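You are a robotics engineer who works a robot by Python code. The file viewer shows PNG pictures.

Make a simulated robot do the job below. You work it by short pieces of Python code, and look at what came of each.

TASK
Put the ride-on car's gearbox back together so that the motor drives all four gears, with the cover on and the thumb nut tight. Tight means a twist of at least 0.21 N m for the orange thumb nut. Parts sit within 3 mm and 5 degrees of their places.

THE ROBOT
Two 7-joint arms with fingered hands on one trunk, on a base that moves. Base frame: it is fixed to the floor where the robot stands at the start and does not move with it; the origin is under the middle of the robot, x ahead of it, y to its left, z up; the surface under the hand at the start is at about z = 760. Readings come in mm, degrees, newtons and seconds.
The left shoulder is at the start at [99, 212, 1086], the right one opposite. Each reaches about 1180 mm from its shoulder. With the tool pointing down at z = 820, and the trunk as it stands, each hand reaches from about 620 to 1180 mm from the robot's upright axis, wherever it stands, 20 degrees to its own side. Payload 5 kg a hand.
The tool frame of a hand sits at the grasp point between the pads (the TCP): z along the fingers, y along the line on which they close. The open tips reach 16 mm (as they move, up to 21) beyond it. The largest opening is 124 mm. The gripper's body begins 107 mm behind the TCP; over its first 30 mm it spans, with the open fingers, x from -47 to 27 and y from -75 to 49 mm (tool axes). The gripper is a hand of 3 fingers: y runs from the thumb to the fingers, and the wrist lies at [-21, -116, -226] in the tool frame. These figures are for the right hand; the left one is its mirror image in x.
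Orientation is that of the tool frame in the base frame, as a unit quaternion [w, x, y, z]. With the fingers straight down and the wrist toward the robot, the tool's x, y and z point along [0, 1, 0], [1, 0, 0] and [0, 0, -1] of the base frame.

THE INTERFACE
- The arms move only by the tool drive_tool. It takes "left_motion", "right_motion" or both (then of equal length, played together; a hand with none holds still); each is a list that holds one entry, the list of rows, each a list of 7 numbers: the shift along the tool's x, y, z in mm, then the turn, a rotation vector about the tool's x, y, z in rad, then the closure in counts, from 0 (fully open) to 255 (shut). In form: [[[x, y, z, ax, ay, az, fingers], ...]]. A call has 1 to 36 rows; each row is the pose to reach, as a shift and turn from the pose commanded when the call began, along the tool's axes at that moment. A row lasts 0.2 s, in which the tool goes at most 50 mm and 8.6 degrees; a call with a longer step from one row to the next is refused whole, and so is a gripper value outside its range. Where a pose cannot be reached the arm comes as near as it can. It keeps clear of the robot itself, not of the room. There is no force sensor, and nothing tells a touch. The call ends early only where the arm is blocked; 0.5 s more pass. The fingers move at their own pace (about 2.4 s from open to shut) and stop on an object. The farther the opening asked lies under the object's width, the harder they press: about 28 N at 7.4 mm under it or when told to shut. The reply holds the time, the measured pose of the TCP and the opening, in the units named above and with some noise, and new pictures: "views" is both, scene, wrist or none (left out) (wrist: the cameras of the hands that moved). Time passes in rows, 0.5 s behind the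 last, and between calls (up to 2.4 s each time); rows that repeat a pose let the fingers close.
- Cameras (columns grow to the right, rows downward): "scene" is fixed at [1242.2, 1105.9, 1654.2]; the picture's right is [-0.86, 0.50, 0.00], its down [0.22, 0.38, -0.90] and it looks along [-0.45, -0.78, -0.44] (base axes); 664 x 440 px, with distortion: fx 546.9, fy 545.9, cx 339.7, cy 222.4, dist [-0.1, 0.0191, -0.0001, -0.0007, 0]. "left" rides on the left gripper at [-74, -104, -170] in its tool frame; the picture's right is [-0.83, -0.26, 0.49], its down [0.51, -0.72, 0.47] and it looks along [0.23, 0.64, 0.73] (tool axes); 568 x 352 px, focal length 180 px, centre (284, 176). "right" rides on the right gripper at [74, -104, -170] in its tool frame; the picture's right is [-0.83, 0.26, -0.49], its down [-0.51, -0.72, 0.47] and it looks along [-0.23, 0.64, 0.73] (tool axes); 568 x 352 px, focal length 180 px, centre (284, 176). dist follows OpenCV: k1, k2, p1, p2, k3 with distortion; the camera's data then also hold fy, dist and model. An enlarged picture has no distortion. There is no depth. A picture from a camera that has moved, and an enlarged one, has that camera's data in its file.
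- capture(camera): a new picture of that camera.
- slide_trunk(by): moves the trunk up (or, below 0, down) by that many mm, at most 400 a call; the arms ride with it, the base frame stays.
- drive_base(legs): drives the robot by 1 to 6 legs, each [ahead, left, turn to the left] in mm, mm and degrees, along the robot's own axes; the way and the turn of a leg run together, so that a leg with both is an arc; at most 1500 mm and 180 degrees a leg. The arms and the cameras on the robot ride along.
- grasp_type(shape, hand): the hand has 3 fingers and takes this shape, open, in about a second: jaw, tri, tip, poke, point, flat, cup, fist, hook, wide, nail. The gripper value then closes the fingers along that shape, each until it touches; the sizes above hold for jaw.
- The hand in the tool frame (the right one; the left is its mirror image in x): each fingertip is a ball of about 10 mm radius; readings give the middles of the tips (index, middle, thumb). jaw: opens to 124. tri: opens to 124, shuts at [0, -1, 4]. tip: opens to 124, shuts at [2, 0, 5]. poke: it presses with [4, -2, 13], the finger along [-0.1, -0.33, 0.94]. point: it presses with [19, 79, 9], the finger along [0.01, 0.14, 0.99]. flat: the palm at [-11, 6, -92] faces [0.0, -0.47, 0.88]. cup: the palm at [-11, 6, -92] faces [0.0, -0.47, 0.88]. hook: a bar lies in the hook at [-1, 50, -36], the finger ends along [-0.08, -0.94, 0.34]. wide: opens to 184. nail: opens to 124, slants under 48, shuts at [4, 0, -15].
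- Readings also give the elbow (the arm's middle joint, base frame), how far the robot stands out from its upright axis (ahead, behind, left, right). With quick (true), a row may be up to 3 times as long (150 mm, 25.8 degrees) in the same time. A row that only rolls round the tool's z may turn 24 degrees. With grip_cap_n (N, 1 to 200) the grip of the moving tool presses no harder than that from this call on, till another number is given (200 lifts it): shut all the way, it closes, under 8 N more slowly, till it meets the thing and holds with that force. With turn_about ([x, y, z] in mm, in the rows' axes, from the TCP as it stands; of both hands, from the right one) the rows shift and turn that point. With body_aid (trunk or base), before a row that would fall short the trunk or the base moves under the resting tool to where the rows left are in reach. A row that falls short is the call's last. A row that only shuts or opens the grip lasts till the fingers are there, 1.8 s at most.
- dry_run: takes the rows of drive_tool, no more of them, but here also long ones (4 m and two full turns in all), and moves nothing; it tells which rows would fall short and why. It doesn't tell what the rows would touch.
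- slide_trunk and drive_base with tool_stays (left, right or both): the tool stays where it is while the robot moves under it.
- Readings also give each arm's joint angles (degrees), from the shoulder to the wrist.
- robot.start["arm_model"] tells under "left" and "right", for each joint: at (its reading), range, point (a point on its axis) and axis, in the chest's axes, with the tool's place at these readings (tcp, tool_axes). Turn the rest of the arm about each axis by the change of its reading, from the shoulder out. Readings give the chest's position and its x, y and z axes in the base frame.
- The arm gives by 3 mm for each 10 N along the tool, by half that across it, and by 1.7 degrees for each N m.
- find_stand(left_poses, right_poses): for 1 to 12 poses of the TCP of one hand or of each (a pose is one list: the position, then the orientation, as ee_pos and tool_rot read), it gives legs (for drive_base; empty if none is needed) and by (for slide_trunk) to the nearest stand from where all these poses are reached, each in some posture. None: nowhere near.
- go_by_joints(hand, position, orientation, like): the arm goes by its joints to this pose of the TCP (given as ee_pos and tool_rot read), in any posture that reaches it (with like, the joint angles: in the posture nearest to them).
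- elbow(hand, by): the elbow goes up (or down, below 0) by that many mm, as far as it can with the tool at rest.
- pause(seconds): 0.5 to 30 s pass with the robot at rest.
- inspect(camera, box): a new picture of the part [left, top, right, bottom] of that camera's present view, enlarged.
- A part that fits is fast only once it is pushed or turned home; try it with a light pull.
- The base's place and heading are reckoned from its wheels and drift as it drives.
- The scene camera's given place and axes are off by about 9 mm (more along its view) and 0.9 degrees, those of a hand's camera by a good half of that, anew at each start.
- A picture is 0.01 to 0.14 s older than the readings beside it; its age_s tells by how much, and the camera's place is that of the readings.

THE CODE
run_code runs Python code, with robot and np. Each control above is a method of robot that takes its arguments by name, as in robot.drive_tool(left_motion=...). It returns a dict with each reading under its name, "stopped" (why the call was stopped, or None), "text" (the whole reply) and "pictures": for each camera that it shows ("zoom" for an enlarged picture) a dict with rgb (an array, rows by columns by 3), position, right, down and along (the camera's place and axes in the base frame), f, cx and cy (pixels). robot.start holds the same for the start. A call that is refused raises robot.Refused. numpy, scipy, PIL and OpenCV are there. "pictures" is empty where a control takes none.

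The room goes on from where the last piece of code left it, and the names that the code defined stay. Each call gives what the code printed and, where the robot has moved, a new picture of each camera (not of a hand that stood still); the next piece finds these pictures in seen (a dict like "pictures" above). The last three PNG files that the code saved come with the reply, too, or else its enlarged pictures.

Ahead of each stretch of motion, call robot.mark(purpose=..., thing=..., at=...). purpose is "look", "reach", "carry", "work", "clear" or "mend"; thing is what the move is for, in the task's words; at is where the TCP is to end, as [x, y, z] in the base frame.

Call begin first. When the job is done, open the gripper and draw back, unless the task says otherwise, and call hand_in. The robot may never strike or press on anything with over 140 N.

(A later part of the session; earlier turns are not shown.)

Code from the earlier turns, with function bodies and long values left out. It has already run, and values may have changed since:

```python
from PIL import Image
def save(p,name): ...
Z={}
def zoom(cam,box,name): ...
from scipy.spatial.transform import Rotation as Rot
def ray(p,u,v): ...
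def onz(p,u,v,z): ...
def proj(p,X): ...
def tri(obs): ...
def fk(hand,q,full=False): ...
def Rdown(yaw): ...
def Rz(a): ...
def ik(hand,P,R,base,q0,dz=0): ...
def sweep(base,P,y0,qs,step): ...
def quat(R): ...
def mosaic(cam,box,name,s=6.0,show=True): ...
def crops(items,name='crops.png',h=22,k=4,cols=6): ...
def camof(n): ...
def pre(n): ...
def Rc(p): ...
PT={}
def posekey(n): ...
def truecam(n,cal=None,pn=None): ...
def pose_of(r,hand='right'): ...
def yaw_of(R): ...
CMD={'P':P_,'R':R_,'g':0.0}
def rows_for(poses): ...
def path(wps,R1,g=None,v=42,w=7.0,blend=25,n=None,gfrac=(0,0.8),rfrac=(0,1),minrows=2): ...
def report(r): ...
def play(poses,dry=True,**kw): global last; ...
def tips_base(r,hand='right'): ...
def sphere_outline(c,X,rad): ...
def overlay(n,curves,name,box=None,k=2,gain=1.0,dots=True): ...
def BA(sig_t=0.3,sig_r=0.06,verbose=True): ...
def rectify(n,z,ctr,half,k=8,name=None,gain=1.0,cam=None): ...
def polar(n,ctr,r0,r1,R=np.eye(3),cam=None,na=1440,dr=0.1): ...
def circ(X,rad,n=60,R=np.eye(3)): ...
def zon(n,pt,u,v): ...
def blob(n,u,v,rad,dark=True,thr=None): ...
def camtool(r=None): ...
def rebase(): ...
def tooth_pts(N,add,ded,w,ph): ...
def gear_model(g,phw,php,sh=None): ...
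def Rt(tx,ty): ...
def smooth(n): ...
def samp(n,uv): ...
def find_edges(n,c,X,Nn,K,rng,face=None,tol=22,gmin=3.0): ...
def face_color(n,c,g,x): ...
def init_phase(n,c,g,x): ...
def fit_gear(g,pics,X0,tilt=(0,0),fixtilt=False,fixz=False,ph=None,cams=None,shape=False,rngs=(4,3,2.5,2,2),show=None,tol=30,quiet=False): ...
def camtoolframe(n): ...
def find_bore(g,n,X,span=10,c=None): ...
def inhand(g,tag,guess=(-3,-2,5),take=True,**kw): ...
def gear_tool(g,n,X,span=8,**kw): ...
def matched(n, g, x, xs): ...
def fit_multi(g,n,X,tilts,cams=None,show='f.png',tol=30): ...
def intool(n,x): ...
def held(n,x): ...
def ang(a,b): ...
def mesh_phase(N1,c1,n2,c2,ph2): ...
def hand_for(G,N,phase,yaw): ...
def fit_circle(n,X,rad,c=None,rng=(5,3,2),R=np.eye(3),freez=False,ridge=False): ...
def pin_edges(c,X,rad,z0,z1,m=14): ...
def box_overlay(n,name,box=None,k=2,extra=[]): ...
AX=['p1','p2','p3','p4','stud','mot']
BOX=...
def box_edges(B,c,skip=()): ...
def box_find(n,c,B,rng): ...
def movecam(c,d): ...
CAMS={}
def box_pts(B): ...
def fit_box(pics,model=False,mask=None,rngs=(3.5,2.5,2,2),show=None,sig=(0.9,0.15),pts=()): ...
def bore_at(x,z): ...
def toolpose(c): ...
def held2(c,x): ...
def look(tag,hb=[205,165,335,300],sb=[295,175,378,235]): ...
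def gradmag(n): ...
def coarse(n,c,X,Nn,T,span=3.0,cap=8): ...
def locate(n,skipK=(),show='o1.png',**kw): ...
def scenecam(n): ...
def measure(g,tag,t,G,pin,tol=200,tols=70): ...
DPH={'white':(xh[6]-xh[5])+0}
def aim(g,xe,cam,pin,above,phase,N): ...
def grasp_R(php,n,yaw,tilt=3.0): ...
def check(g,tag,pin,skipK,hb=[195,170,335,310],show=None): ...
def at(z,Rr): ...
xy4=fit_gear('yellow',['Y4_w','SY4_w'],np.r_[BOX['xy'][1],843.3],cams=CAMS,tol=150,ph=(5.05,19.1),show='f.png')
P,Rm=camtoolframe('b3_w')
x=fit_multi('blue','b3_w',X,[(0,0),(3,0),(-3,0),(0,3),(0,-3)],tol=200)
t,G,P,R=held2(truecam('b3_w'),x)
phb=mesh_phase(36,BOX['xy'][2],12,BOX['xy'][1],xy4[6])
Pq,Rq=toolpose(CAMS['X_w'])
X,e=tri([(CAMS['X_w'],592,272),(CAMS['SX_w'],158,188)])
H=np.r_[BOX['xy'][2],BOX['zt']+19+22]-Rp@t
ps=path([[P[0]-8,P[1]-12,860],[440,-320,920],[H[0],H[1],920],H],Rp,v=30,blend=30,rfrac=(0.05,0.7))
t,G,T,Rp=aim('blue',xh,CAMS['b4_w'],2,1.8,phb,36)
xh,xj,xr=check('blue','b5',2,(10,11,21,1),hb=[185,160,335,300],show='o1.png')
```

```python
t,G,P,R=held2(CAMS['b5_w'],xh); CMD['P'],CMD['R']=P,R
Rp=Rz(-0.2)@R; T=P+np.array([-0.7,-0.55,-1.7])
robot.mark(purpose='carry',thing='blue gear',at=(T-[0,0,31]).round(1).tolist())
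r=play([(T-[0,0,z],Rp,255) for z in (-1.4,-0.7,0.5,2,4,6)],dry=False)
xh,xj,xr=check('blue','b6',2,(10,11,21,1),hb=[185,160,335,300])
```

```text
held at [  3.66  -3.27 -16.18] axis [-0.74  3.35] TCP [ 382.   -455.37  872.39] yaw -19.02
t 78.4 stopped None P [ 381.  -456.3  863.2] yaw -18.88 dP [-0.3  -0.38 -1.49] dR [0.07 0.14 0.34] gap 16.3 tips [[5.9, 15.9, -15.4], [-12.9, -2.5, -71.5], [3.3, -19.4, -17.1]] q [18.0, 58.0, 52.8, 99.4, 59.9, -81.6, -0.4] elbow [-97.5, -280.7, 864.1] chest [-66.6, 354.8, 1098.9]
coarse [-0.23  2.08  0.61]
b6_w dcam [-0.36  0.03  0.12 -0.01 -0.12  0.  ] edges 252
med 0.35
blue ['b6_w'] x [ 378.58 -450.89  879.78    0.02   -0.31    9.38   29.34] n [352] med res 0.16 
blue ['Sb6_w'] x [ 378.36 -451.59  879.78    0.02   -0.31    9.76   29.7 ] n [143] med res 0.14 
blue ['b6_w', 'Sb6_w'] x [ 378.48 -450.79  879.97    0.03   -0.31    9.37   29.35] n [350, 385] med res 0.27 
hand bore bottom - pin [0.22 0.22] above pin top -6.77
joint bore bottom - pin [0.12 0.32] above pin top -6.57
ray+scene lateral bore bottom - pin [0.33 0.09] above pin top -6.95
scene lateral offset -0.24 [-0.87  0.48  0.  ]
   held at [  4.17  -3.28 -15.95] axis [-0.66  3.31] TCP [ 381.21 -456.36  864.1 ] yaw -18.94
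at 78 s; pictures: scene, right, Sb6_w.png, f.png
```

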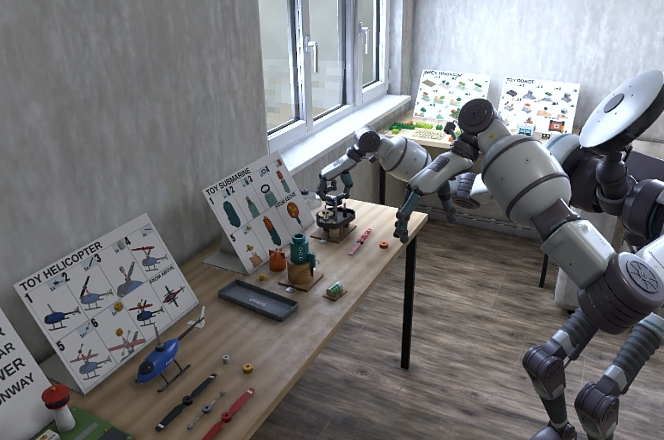

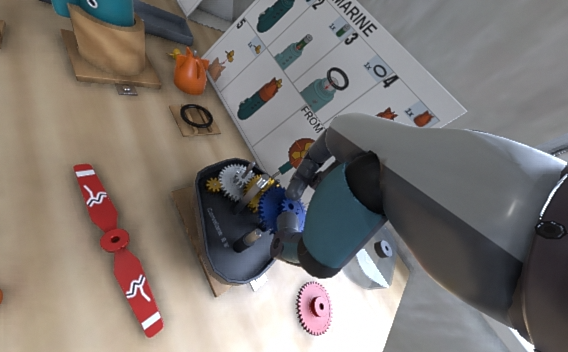

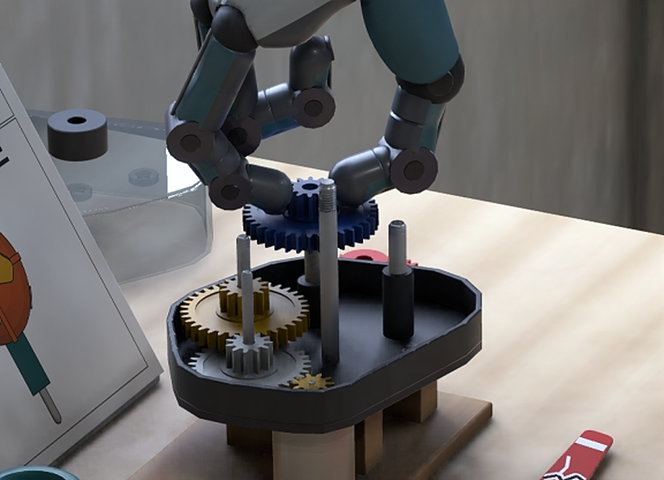

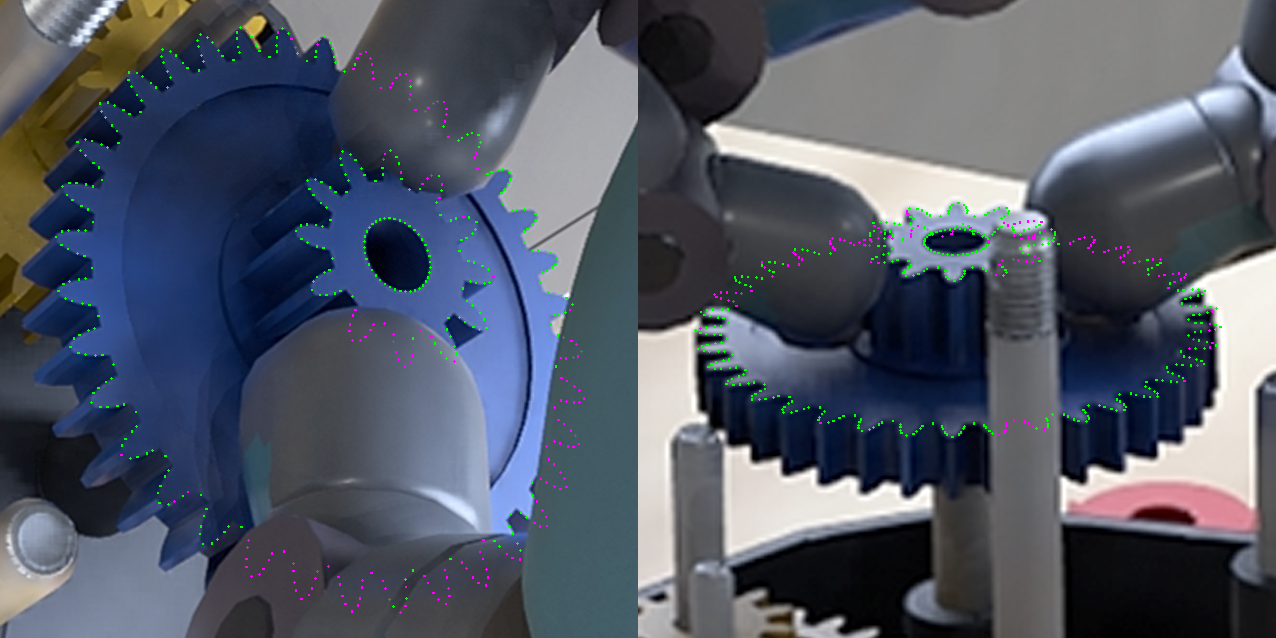

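```python
t,G,P,R=held2(CAMS['b6_w'],xh); CMD['P'],CMD['R']=P,R
Rp=Rz(1.3)@R; ax=xh[:2]+[-0.15,-0.1]
ps=[(np.r_[ax,z]-Rp@t,Rp,255) for z in (877,872,867,863.5,861,858.5,855.5)]
r=play(ps,dry=False)
mosaic('right',[185,160,335,300],'b7_w'); mosaic('scene',[295,180,378,240],'Sb7_w',s=8); scenecam('Sb7_w')
locate('b7_w',skipK=(10,1,11,21,2,12,22),show=None); xh,xj,xr=measure('blue','b7',t,G,2); held2(CAMS['b7_w'],xh)
```

```text
held at [  4.17  -3.28 -15.95] axis [-0.66  3.31] TCP [ 381.21 -456.36  864.1 ] yaw -18.94
t 80.1 stopped None P [ 381.8 -456.9  839.6] yaw -17.90 dP [ 0.61 -0.5  -0.23] dR [ 0.14  0.05 -0.25] gap 16.1 tips [[5.9, 15.9, -15.4], [-12.9, -2.5, -71.5], [4.2, -19.5, -17.1]] q [17.7, 56.6, 51.8, 98.8, 59.7, -79.7, -2.3] elbow [-101.9, -273.2, 854.5] chest [-67.0, 355.0, 1098.9]
coarse [-0.53  1.53  0.67]
b7_w dcam [ 0.03  0.25 -0.85 -0.08 -0.17 -0.18] edges 212
med 0.35
blue ['b7_w'] x [ 378.52 -451.05  856.41    0.59   -0.5    10.23   30.21] n [345] med res 0.17 
blue ['Sb7_w'] x [ 378.1  -451.24  856.41    0.59   -0.5     9.67   27.66] n [179] med res 0.26 
blue ['b7_w', 'Sb7_w'] x [ 378.41 -450.95  856.6     0.58   -0.42   10.18   30.15] n [348, 343] med res 0.25 
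hand bore bottom - pin [0.23 0.24] above pin top -30.13
joint bore bottom - pin [0.1  0.35] above pin top -29.94
ray+scene lateral bore bottom - pin [0.04 0.46] above pin top -29.82
scene lateral offset 0.19 [-0.87  0.48  0.  ]
   held at [  4.38  -3.57 -15.94] axis [-1.27  3.29] TCP [ 381.45 -456.77  840.77] yaw -17.98
at 80 s; pictures: scene, right, b7_w.png, Sb7_w.png, f.png
```

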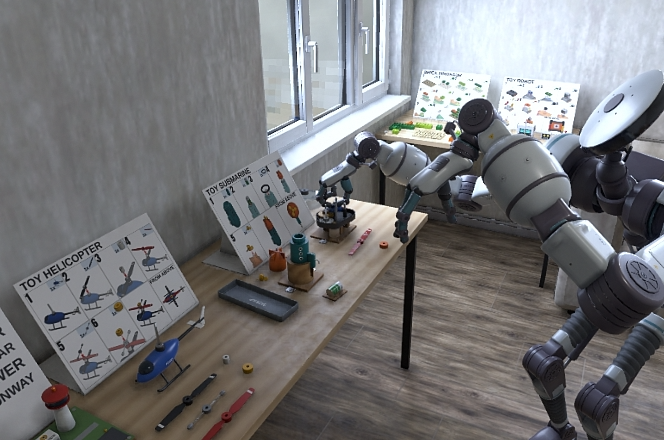

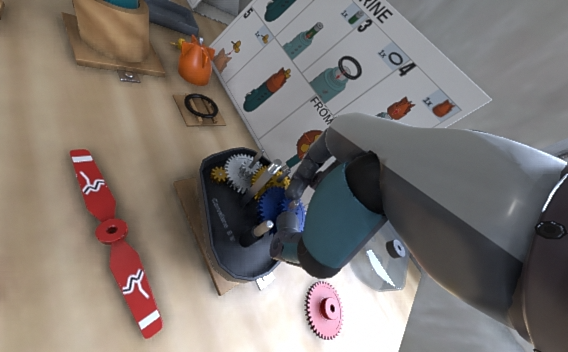

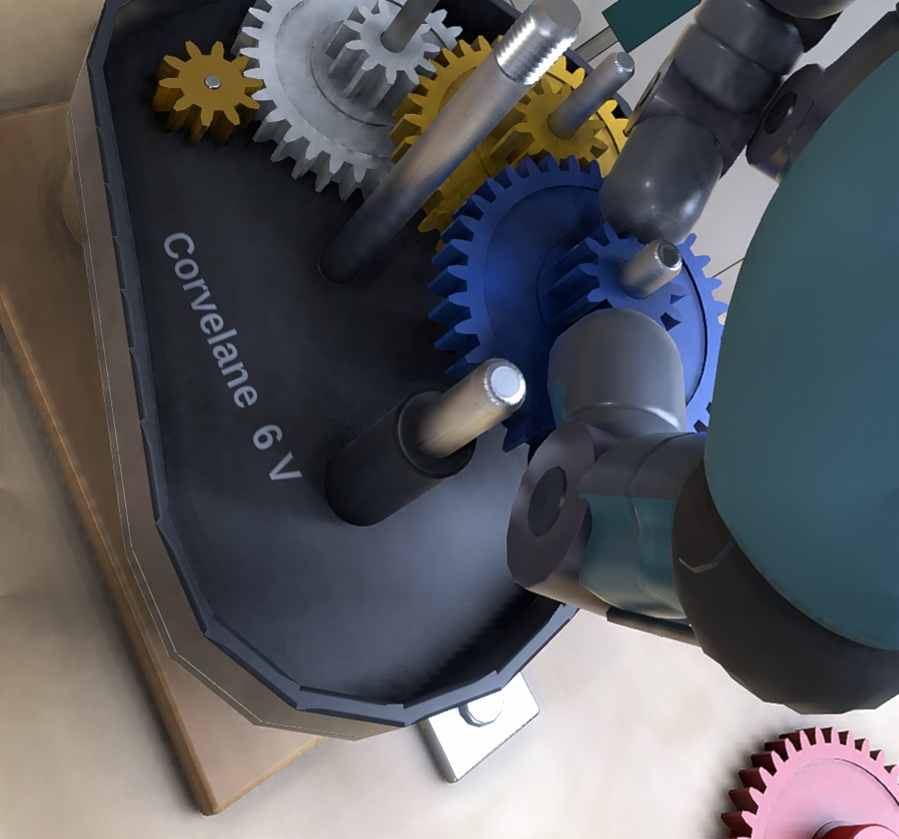

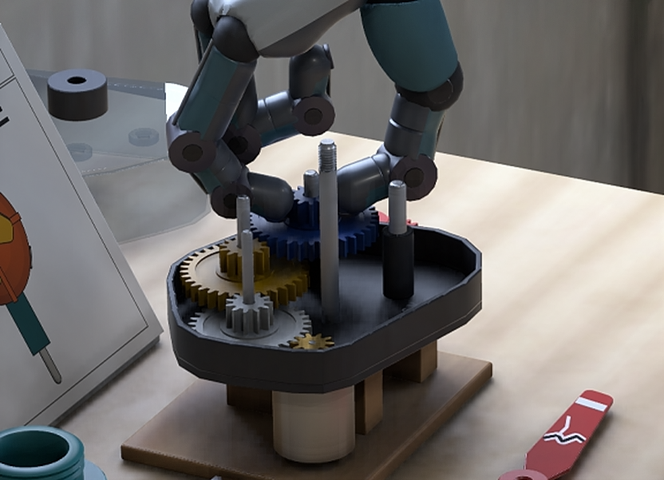

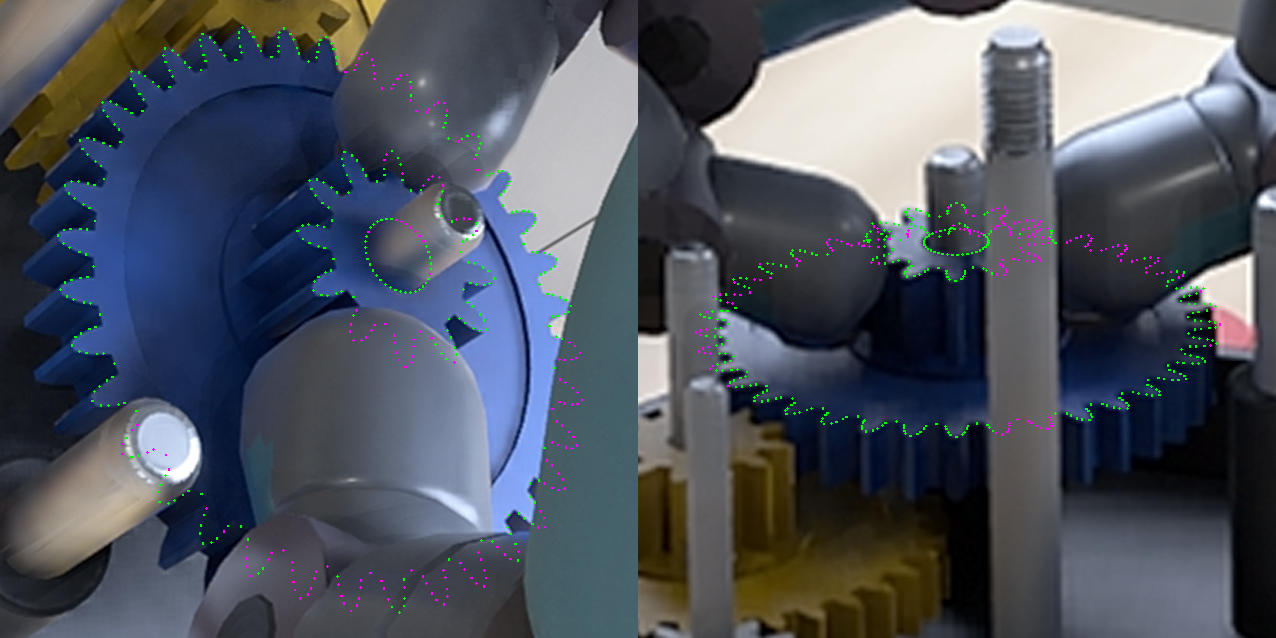

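```python
P,R=toolpose(CAMS['b7_w']); CMD['P'],CMD['R']=P,R
robot.mark(purpose='clear',thing='blue gear',at=(P+[0,0,48]).round(1).tolist())
T0=P+[0,0,-2.0]
r=play([(T0,R,255),(T0,R,206)]+[(P+[0,0,z],R,206) for z in (3,14,30,42,48)],dry=False)
mosaic('right',[185,160,335,300],'b8_w'); mosaic('scene',[310,190,360,232],'Sb8_w',s=12,show=False); scenecam('Sb8_w')
mosaic('right',[280,215,410,345],'b8_r',show=False)
locate('b8_w',skipK=(10,11,21,12,22),show=None)
xb8=fit_gear('blue',['b8_w','Sb8_w'],np.r_[BOX['xy'][2],853.3],cams=CAMS,tol=150,ph=(10.2,30.2),show='f.png'); print('blue above seat',xb8[2]-19-BOX['zb']-2*BOX['dz'])
xr_=fit_gear('red',['b8_r'],PT['red'],fixtilt=True,fixz=True,tol=120)
ims=[rectify(n,807,PT['cov'],100,k=3.2,gain=1.0) for n in ['A_cov','B_far']]
Image.fromarray(np.hstack(ims)).save('rect.png')
```

```text
t 82.6 stopped None P [ 381.7 -457.5  887.5] yaw -17.90 dP [ 0.25 -0.73 -1.27] dR [0.14 0.02 0.09] gap 24.2 tips [[4.3, 22.4, -14.0], [-13.3, -3.7, -57.2], [3.2, -23.3, -16.4]] q [18.6, 59.7, 53.8, 98.9, 61.5, -83.3, -1.0] elbow [-91.2, -283.2, 875.6] chest [-66.6, 354.7, 1098.9]
coarse [-1.09 -0.53 -0.38]
b8_w dcam [-0.14  0.98  0.64 -0.07 -0.04 -0.33] edges 270
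med 0.35
blue ['b8_w', 'Sb8_w'] x [ 378.28 -450.87  853.21    0.01   -0.17    9.67   29.58] n [386, 261] med res 0.25 
blue above seat -0.02329704591148385
red ['b8_r'] x [ 290.31 -559.52  779.38    0.     -0.     -3.65    0.  ] n [460] med res 0.18
at 83 s; pictures: scene, right, b8_w.png, f.png, rect.png
```

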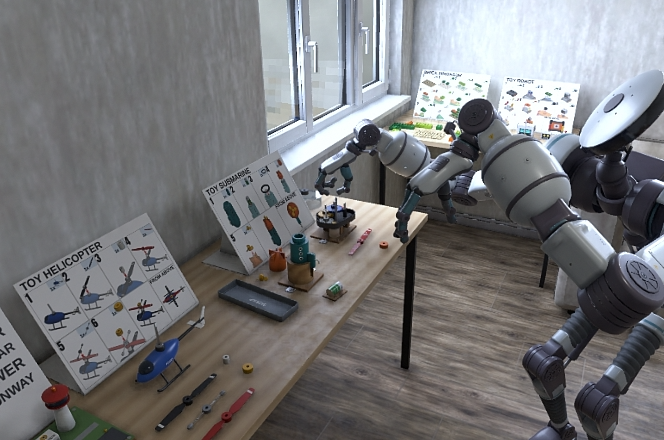

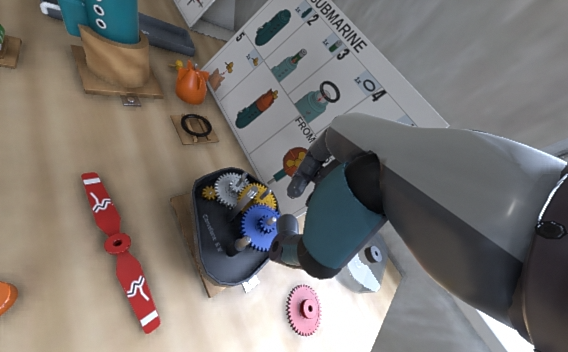

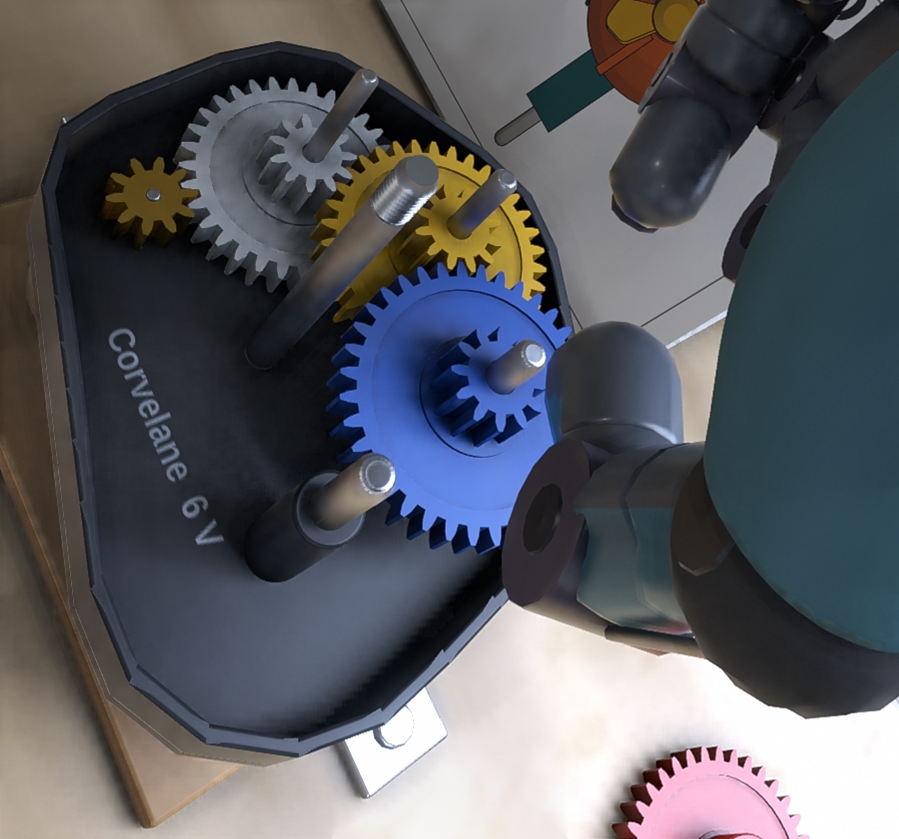

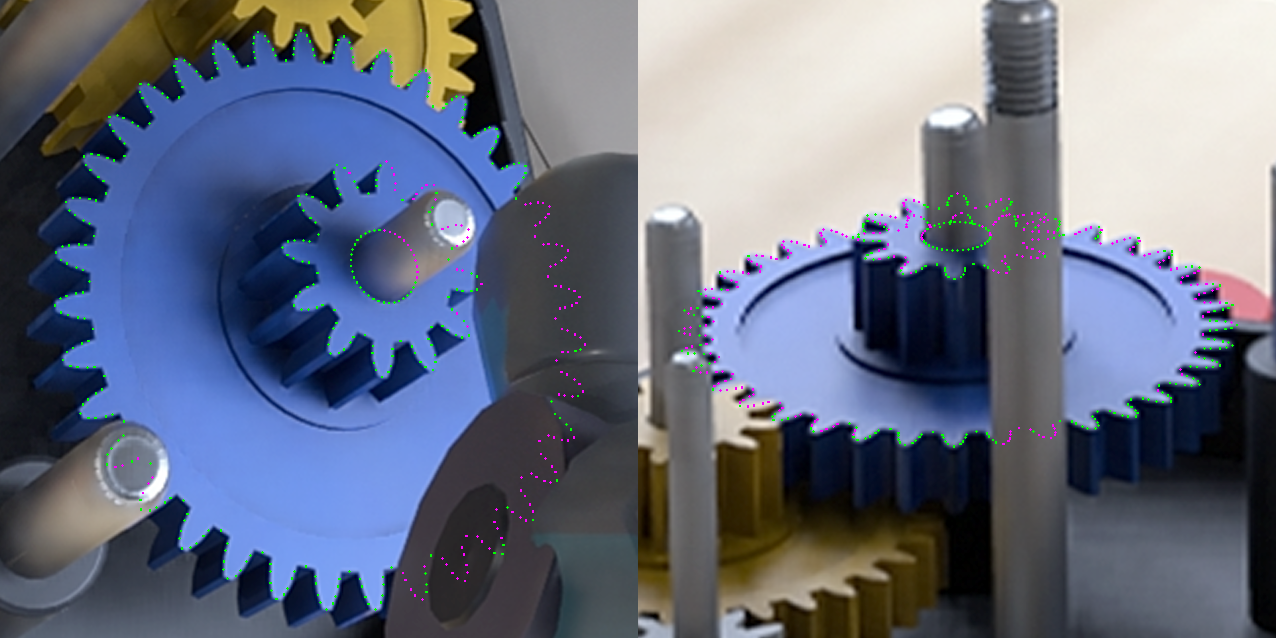

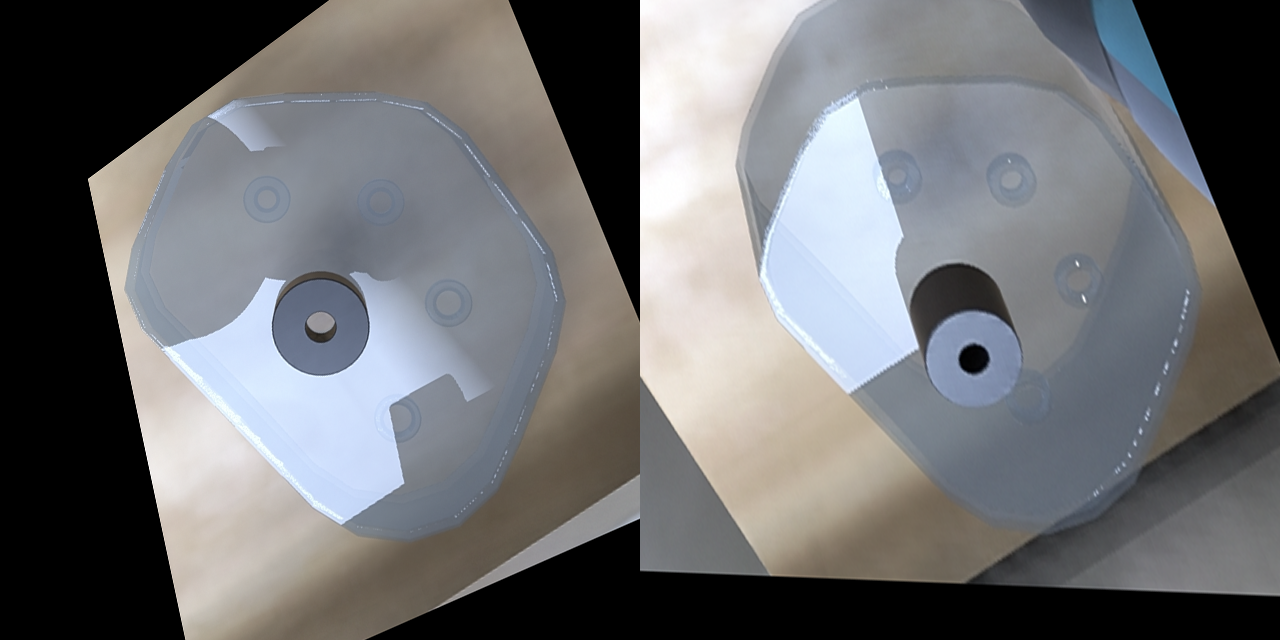

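```python
phr=mesh_phase(38,BOX['xy'][3],12,BOX['xy'][2],xb8[6]); pit=360/38
yp=xr_[5]-phr+(-21); yp+=pit*np.round((-32-yp)/pit); print(phr,yp)
WANT=np.array([4.0,-2.6,-16.3])
Rg=grasp_R(0,0,yp); T=xr_[:3]-Rg@WANT+[0,0,28]
P,R=toolpose(CAMS['b8_w']); CMD['P'],CMD['R']=P,R
ps=path([[315,-535,885],[T[0],T[1],830],T],Rg,g=191,v=32,blend=25)
for p in ps: print(p[0].round(0),end=' ')
robot.mark(purpose='reach',thing='red gear',at=T.round(1).tolist())
r=play(ps)
mosaic('right',[230,160,334,262],'r1_w',show=False); Z['r1_w']['cam']='right'
pre=lambda n: n.startswith(('A_','l_','r_'))
xu,t_,Rm=gear_tool('red','r1_w',xr_[:3],fixtilt=True,tol=120,show='f.png')
```

```text
7.46616344913717 -32.113913468582766
[ 375. -464.  888.] [ 361. -480.  887.] [ 343. -502.  886.] [ 325. -523.  885.] [ 309. -542.  871.] [ 299. -555.  848.] [ 292. -564.  822.] [ 291. -565.  801.] [ 291. -565.  791.] dry: every row is in reach
right fingertips at the last pose, as now bent (base frame): [[312.0, -573.0, 807.0], [279.0, -573.0, 849.0], [274.0, -551.0, 807.0]]
t 84.8 stopped None P [ 292.9 -564.7  790.7] yaw -31.59 dP [ 1.8   0.04 -0.54] dR [0.1  0.03 0.53] gap 30.0 tips [[3.8, 25.5, -14.6], [-13.3, -3.7, -57.2], [3.2, -25.7, -16.7]] q [15.5, 51.5, 60.6, 90.2, 52.9, -78.1, -5.3] elbow [-130.9, -251.1, 826.3] chest [-66.7, 354.8, 1098.9]
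red ['r1_w'] x [ 289.73 -559.    779.23    0.      0.     -3.61    0.  ] n [284] med res 0.15 
   in cam-tool [ 3.46 -6.2  11.93] tilt in tool [0.1  2.85] TCP by cam [ 292.68 -564.9   791.46]
at 85 s; pictures: scene, right, f.png
```

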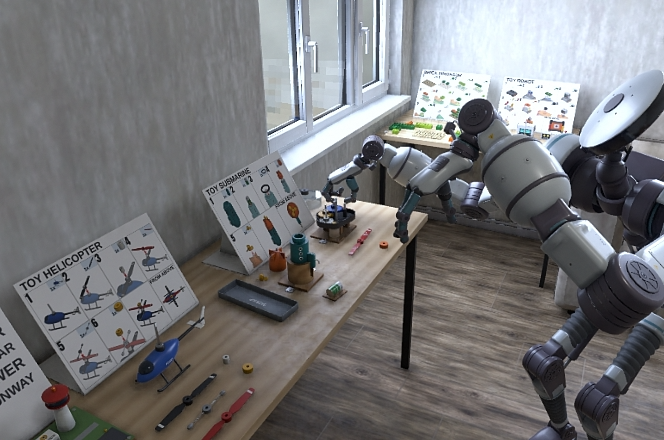

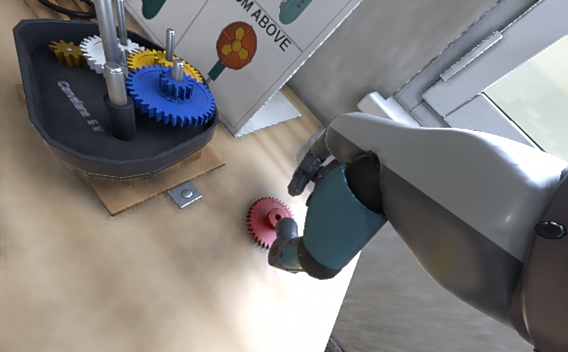

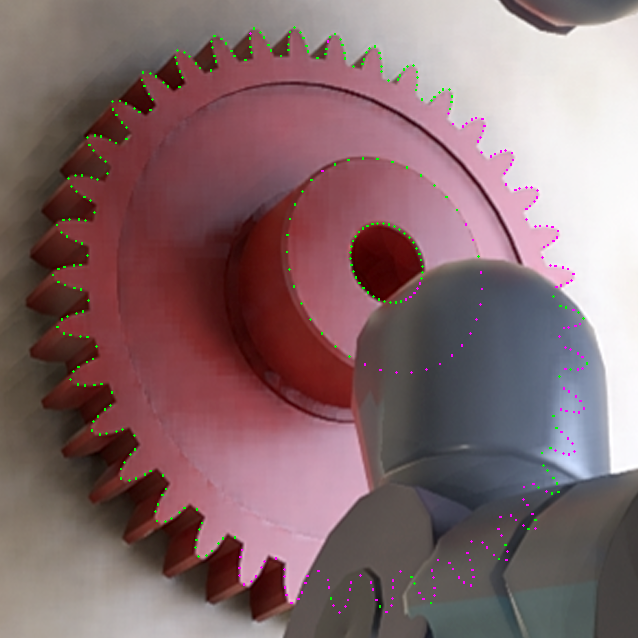

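```python
WANT=np.array([3.9,-1.6,-16.4])
P,R=camtoolframe('r1_w'); CMD['P'],CMD['R']=P,R
Rg=R@Rot.from_euler('x',0.0).as_matrix(); T=xu[:3]-Rg@WANT; print(T-P)
r=play(path([T+[0,0,16],T],Rg,v=9,blend=6,rfrac=(0,0.5)),dry=False)
mosaic('right',[245,160,339,262],'r2_w',show=True)
P,Rm=camtoolframe('r2_w'); x,t_,Rm=gear_tool('red','r2_w',P+Rm@WANT,span=4,tol=120,show='f.png')
```

```text
[ -2.92   1.34 -28.53]
t 86.3 stopped None P [ 289.6 -564.7  762.8] yaw -31.59 dP [-0.17 -1.14 -0.13] dR [-0.07 -0.05 -0.04] gap 29.9 tips [[3.8, 25.5, -14.6], [-13.3, -3.7, -57.2], [2.9, -25.9, -17.2]] q [15.3, 49.6, 59.6, 89.9, 52.3, -75.9, -6.3] elbow [-133.8, -239.4, 813.1] chest [-66.6, 354.8, 1098.9]
red ['r2_w'] x [ 290.23 -559.94  779.84    0.22   -0.17   -3.74    0.  ] n [258] med res 0.21 
   in cam-tool [  4.79  -1.5  -15.94] tilt in tool [-0.21  3.02] TCP by cam [ 289.73 -565.23  764.  ]
at 86 s; pictures: scene, right, r2_w.png, f.png
```

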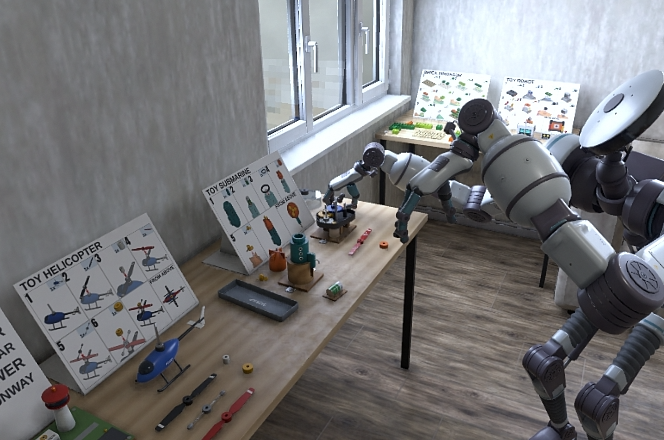

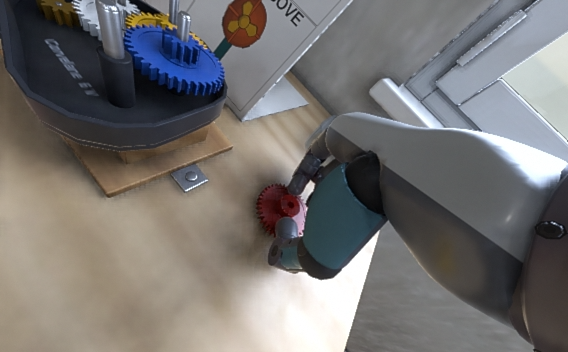

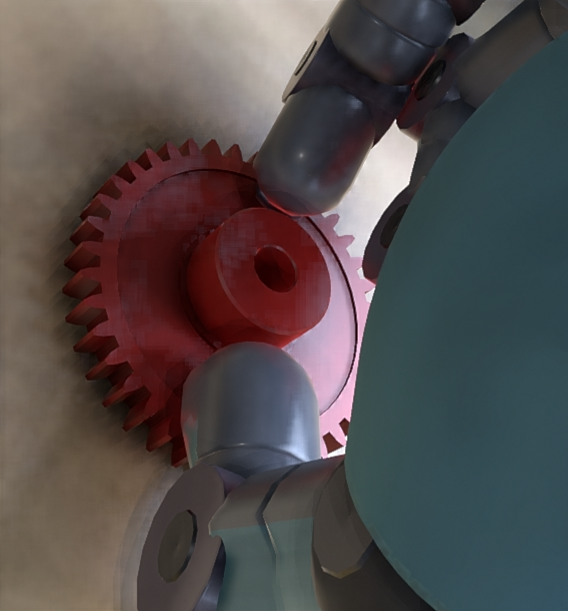

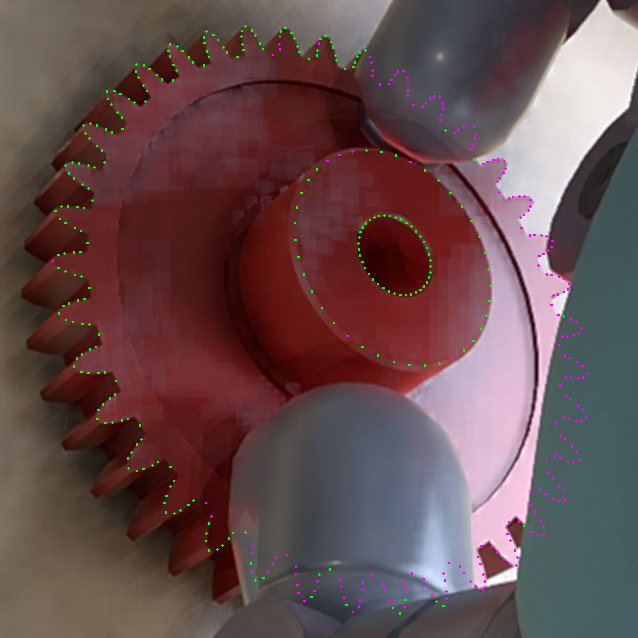

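```python
R=CMD['R']; T=CMD['P']+R@[0.7,0,0]+[0,0,-0.6]
r=play([(T,R,191)]+[(T,R,255)]*3,dry=False,grip_cap_n=10)
robot.mark(purpose='carry',thing='red gear',at=(T+[0,0,16]).round(1).tolist())
r=play([(T+[0,0,z],R,255) for z in (3,9,16)],dry=False)
mosaic('right',[245,160,339,262],'r3_w',show=True)
P,Rm=camtoolframe('r3_w'); X=find_bore('red','r3_w',P+Rm@np.array([4,-3,-16.5]),span=5)
x=fit_multi('red','r3_w',X,[(0,0),(4,0),(-4,0),(0,4),(0,-4)],tol=200); t,G,P,R=held2(truecam('r3_w'),x); DPH['red']=0
Rp=hand_for(G,38,phr,-21); print(phr,yaw_of(Rp))
for i,k in enumerate(AX): print(k,(Rp.T@(np.r_[BOX['xy'][i]-BOX['xy'][3],0]))[:2]+t[:2])
```

```text
t 87.7 stopped None P [ 289.6 -563.7  762.2] yaw -31.59 dP [-0.53 -0.74 -0.13] dR [-0.07 -0.05 -0.04] gap 19.4 tips [[4.9, 18.2, -14.5], [-13.2, -4.3, -63.0], [2.9, -20.4, -16.8]] q [15.3, 49.5, 59.5, 90.0, 52.2, -75.9, -6.2] elbow [-132.4, -242.3, 810.3] chest [-66.6, 354.8, 1098.9]
t 88.8 stopped None P [ 288.9 -564.2  778.2] yaw -31.59 dP [-1.23 -1.24 -0.13] dR [-0.11 -0.2  -0.04] gap 18.5 tips [[4.9, 18.2, -14.5], [-13.2, -3.2, -70.7], [2.9, -20.4, -16.8]] q [15.1, 50.3, 60.5, 90.5, 52.6, -77.2, -5.9] elbow [-128.1, -245.2, 820.1] chest [-66.6, 354.8, 1098.9]
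red ['r3_w'] x [ 287.41 -558.69  793.93    0.24    0.04   -2.83    0.  ] n [265] med res 0.27 
   held at [  4.09  -2.84 -16.34] axis [-0.16  3.22] TCP [ 288.44 -564.12  777.77] yaw -31.57
7.46616344913717 -21.271049052541642
p1 [41.79 69.2 ]
p2 [ 5.43 66.21]
p3 [-14.3   32.96]
p4 [ 4.09 -2.84]
stud [26.81 31.23]
mot [65.4  44.89]
at 89 s; pictures: scene, right, r3_w.png, f.png
```

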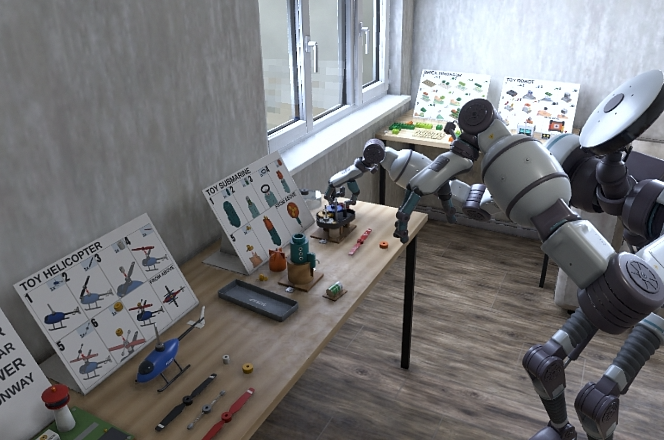

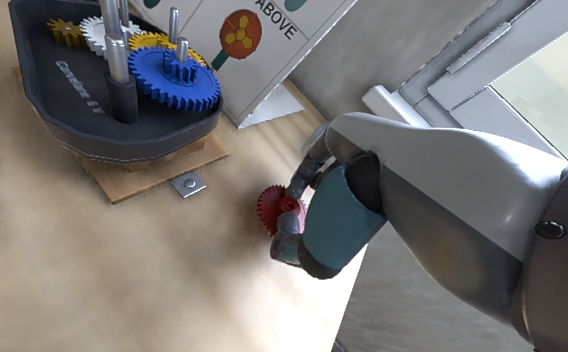

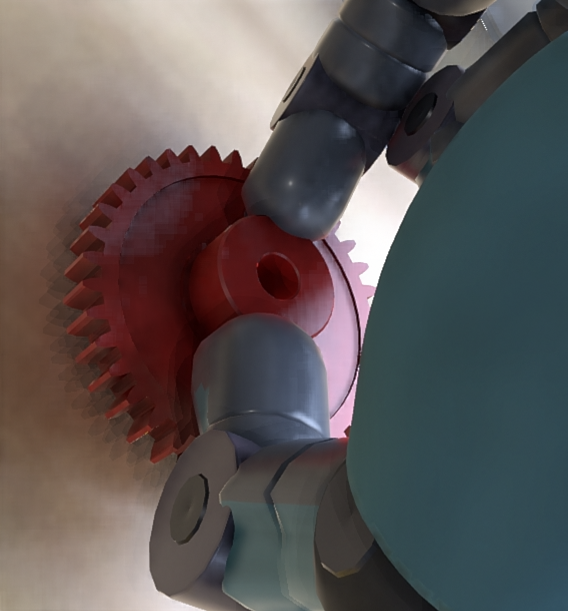

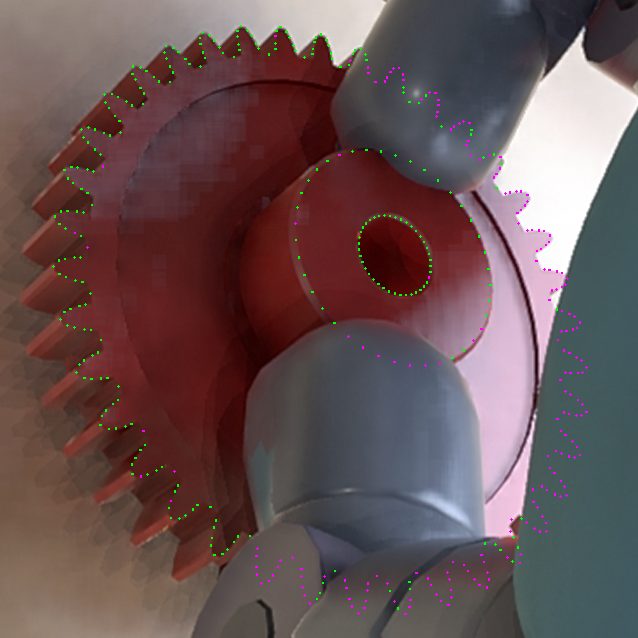

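```python
Rp=hand_for(G,38,phr,-12); print(yaw_of(Rp))
for i,k in enumerate(AX): print(k,(Rp.T@(np.r_[BOX['xy'][i]-BOX['xy'][3],0]))[:2]+t[:2])
H=np.r_[BOX['xy'][3],BOX['zt']+19+36]-Rp@t; print(H)
CMD['P'],CMD['R']=P,R
ps=path([[P[0],P[1]+10,895],[325,-485,915],[H[0]-1,H[1]-3,915],H],Rp,v=28,blend=30,rfrac=(0.05,0.8))
for p in ps: print(p[0].round(0),end=' ')
robot.mark(purpose='carry',thing='red gear',at=H.round(1).tolist())
r=play(ps)
look('r4',hb=[200,140,350,280],sb=[305,165,388,235]); scenecam('Sr4_w')
```

```text
-11.797364842015327
p1 [29.4  74.41]
p2 [-5.97 65.49]
p3 [-19.95  29.45]
p4 [ 4.09 -2.84]
stud [20.88 34.5 ]
mot [56.69 54.31]
[ 354.54 -425.77  906.4 ]
[ 288. -563.  787.] [ 288. -562.  806.] [ 288. -560.  831.] [ 288. -557.  857.] [ 290. -553.  882.] [ 298. -537.  899.] [ 309. -515.  906.] [ 321. -493.  912.] [ 332. -470.  915.] [ 344. -448.  915.] [ 353. -431.  913.] [ 355. -426.  906.] dry: every row is in reach
right fingertips at the last pose, as now bent (base frame): [[374.0, -424.0, 923.0], [347.0, -436.0, 978.0], [336.0, -418.0, 923.0]]
t 91.8 stopped None P [ 356.5 -426.2  905.3] yaw -12.26 dP [ 1.96 -0.43 -1.1 ] dR [-0.17 -0.2  -0.47] gap 18.4 tips [[4.9, 18.2, -14.5], [-13.2, -3.2, -70.7], [2.9, -20.4, -16.8]] q [16.0, 58.4, 58.8, 103.5, 66.1, -87.1, -4.2] elbow [-110.3, -281.2, 870.4] chest [-65.1, 354.1, 1098.2]
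at 92 s; pictures: scene, right, r4_w.png, Sr4_w.png
```

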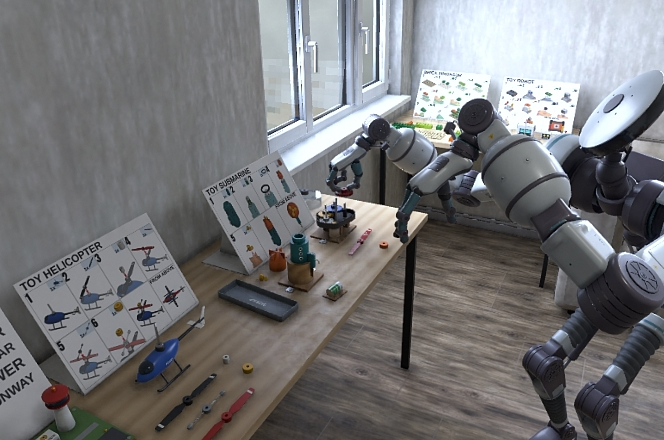

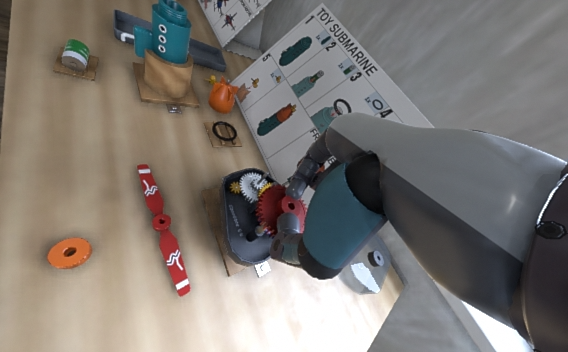

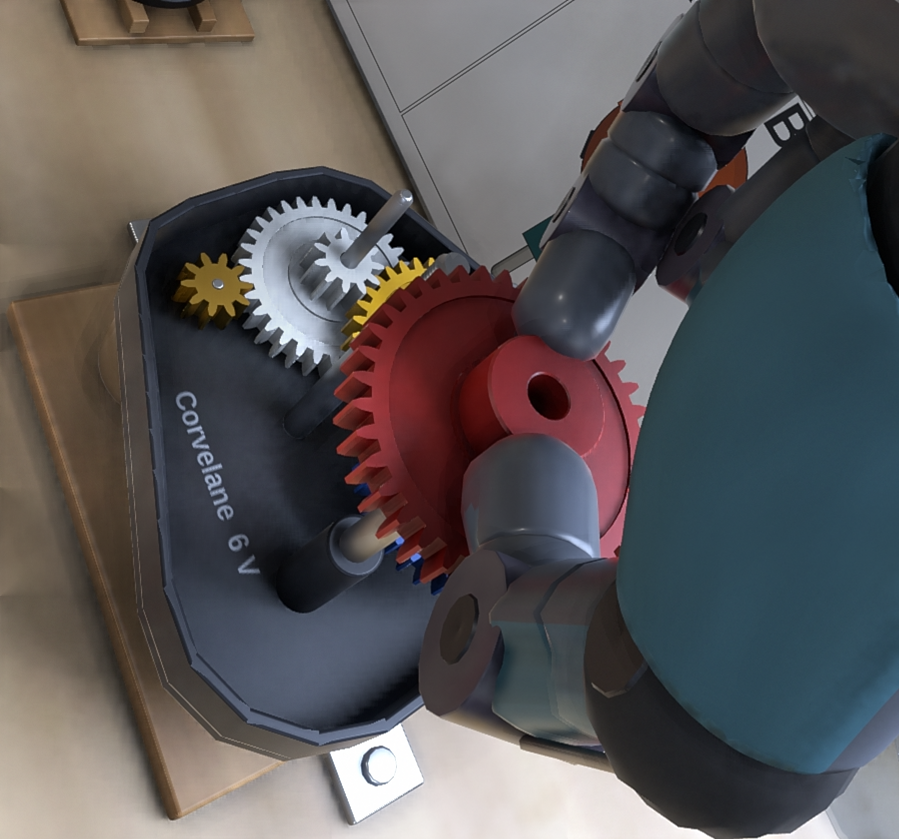

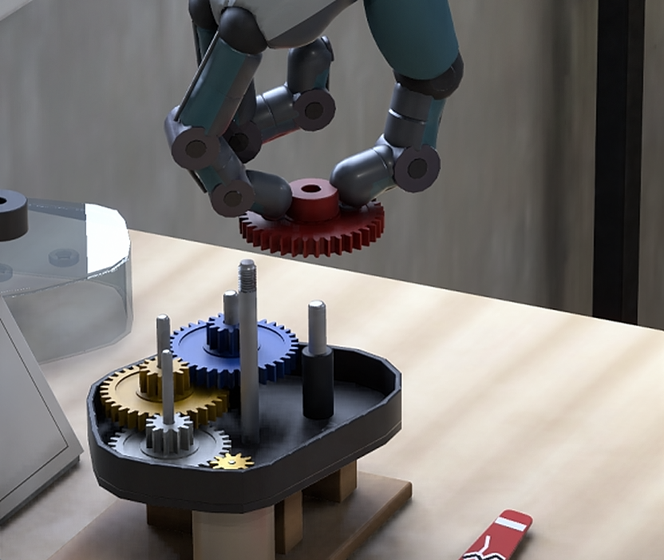

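```python
c=locate('r4_w',skipK=(10,11,21,1,2,12,22),pts=[('r4_w','p1',406,196),('r4_w','mot',218.5,285)],show='o1.png')
xh,xj,xr=measure('red','r4',t,G,3,tols=120); held2(CAMS['r4_w'],xh)
ims=[rectify(n,830,np.r_[BOX['xy'][4],0]+[-5,-10,0],82,k=4,gain=1.8,cam=CAMS[n]) for n in ['E_w','b8_w','A_box','Y4_w']]
Image.fromarray(np.vstack([np.hstack(ims[:2]),np.hstack(ims[2:])])).save('rect.png')
```

```text
coarse [-0.81  0.67 -0.68]
r4_w dcam [-1.08  0.29  0.67  0.08 -0.18 -0.14] edges 197
med 0.34
red ['r4_w'] x [ 353.45 -421.05  922.51   -0.23   -0.23   16.35   16.45] n [295] med res 0.20 
red ['Sr4_w'] x [ 353.2  -421.98  922.51   -0.23   -0.23   16.46   16.45] n [121] med res 0.20 
red ['r4_w', 'Sr4_w'] x [ 353.34 -420.91  922.82   -0.33   -0.05   16.32   16.45] n [302, 255] med res 0.30 
hand bore bottom - pin [ 1.82 -0.17] above pin top 35.97
joint bore bottom - pin [ 1.64 -0.07] above pin top 36.28
ray+scene lateral bore bottom - pin [ 2.   -0.35] above pin top 35.69
scene lateral offset -1.91 [-0.86  0.5   0.  ]
   held at [  4.11  -2.88 -16.45] axis [-0.11  3.26] TCP [ 356.36 -425.97  906.29] yaw -12.28
at 92 s; pictures: o1.png, f.png, rect.png
```

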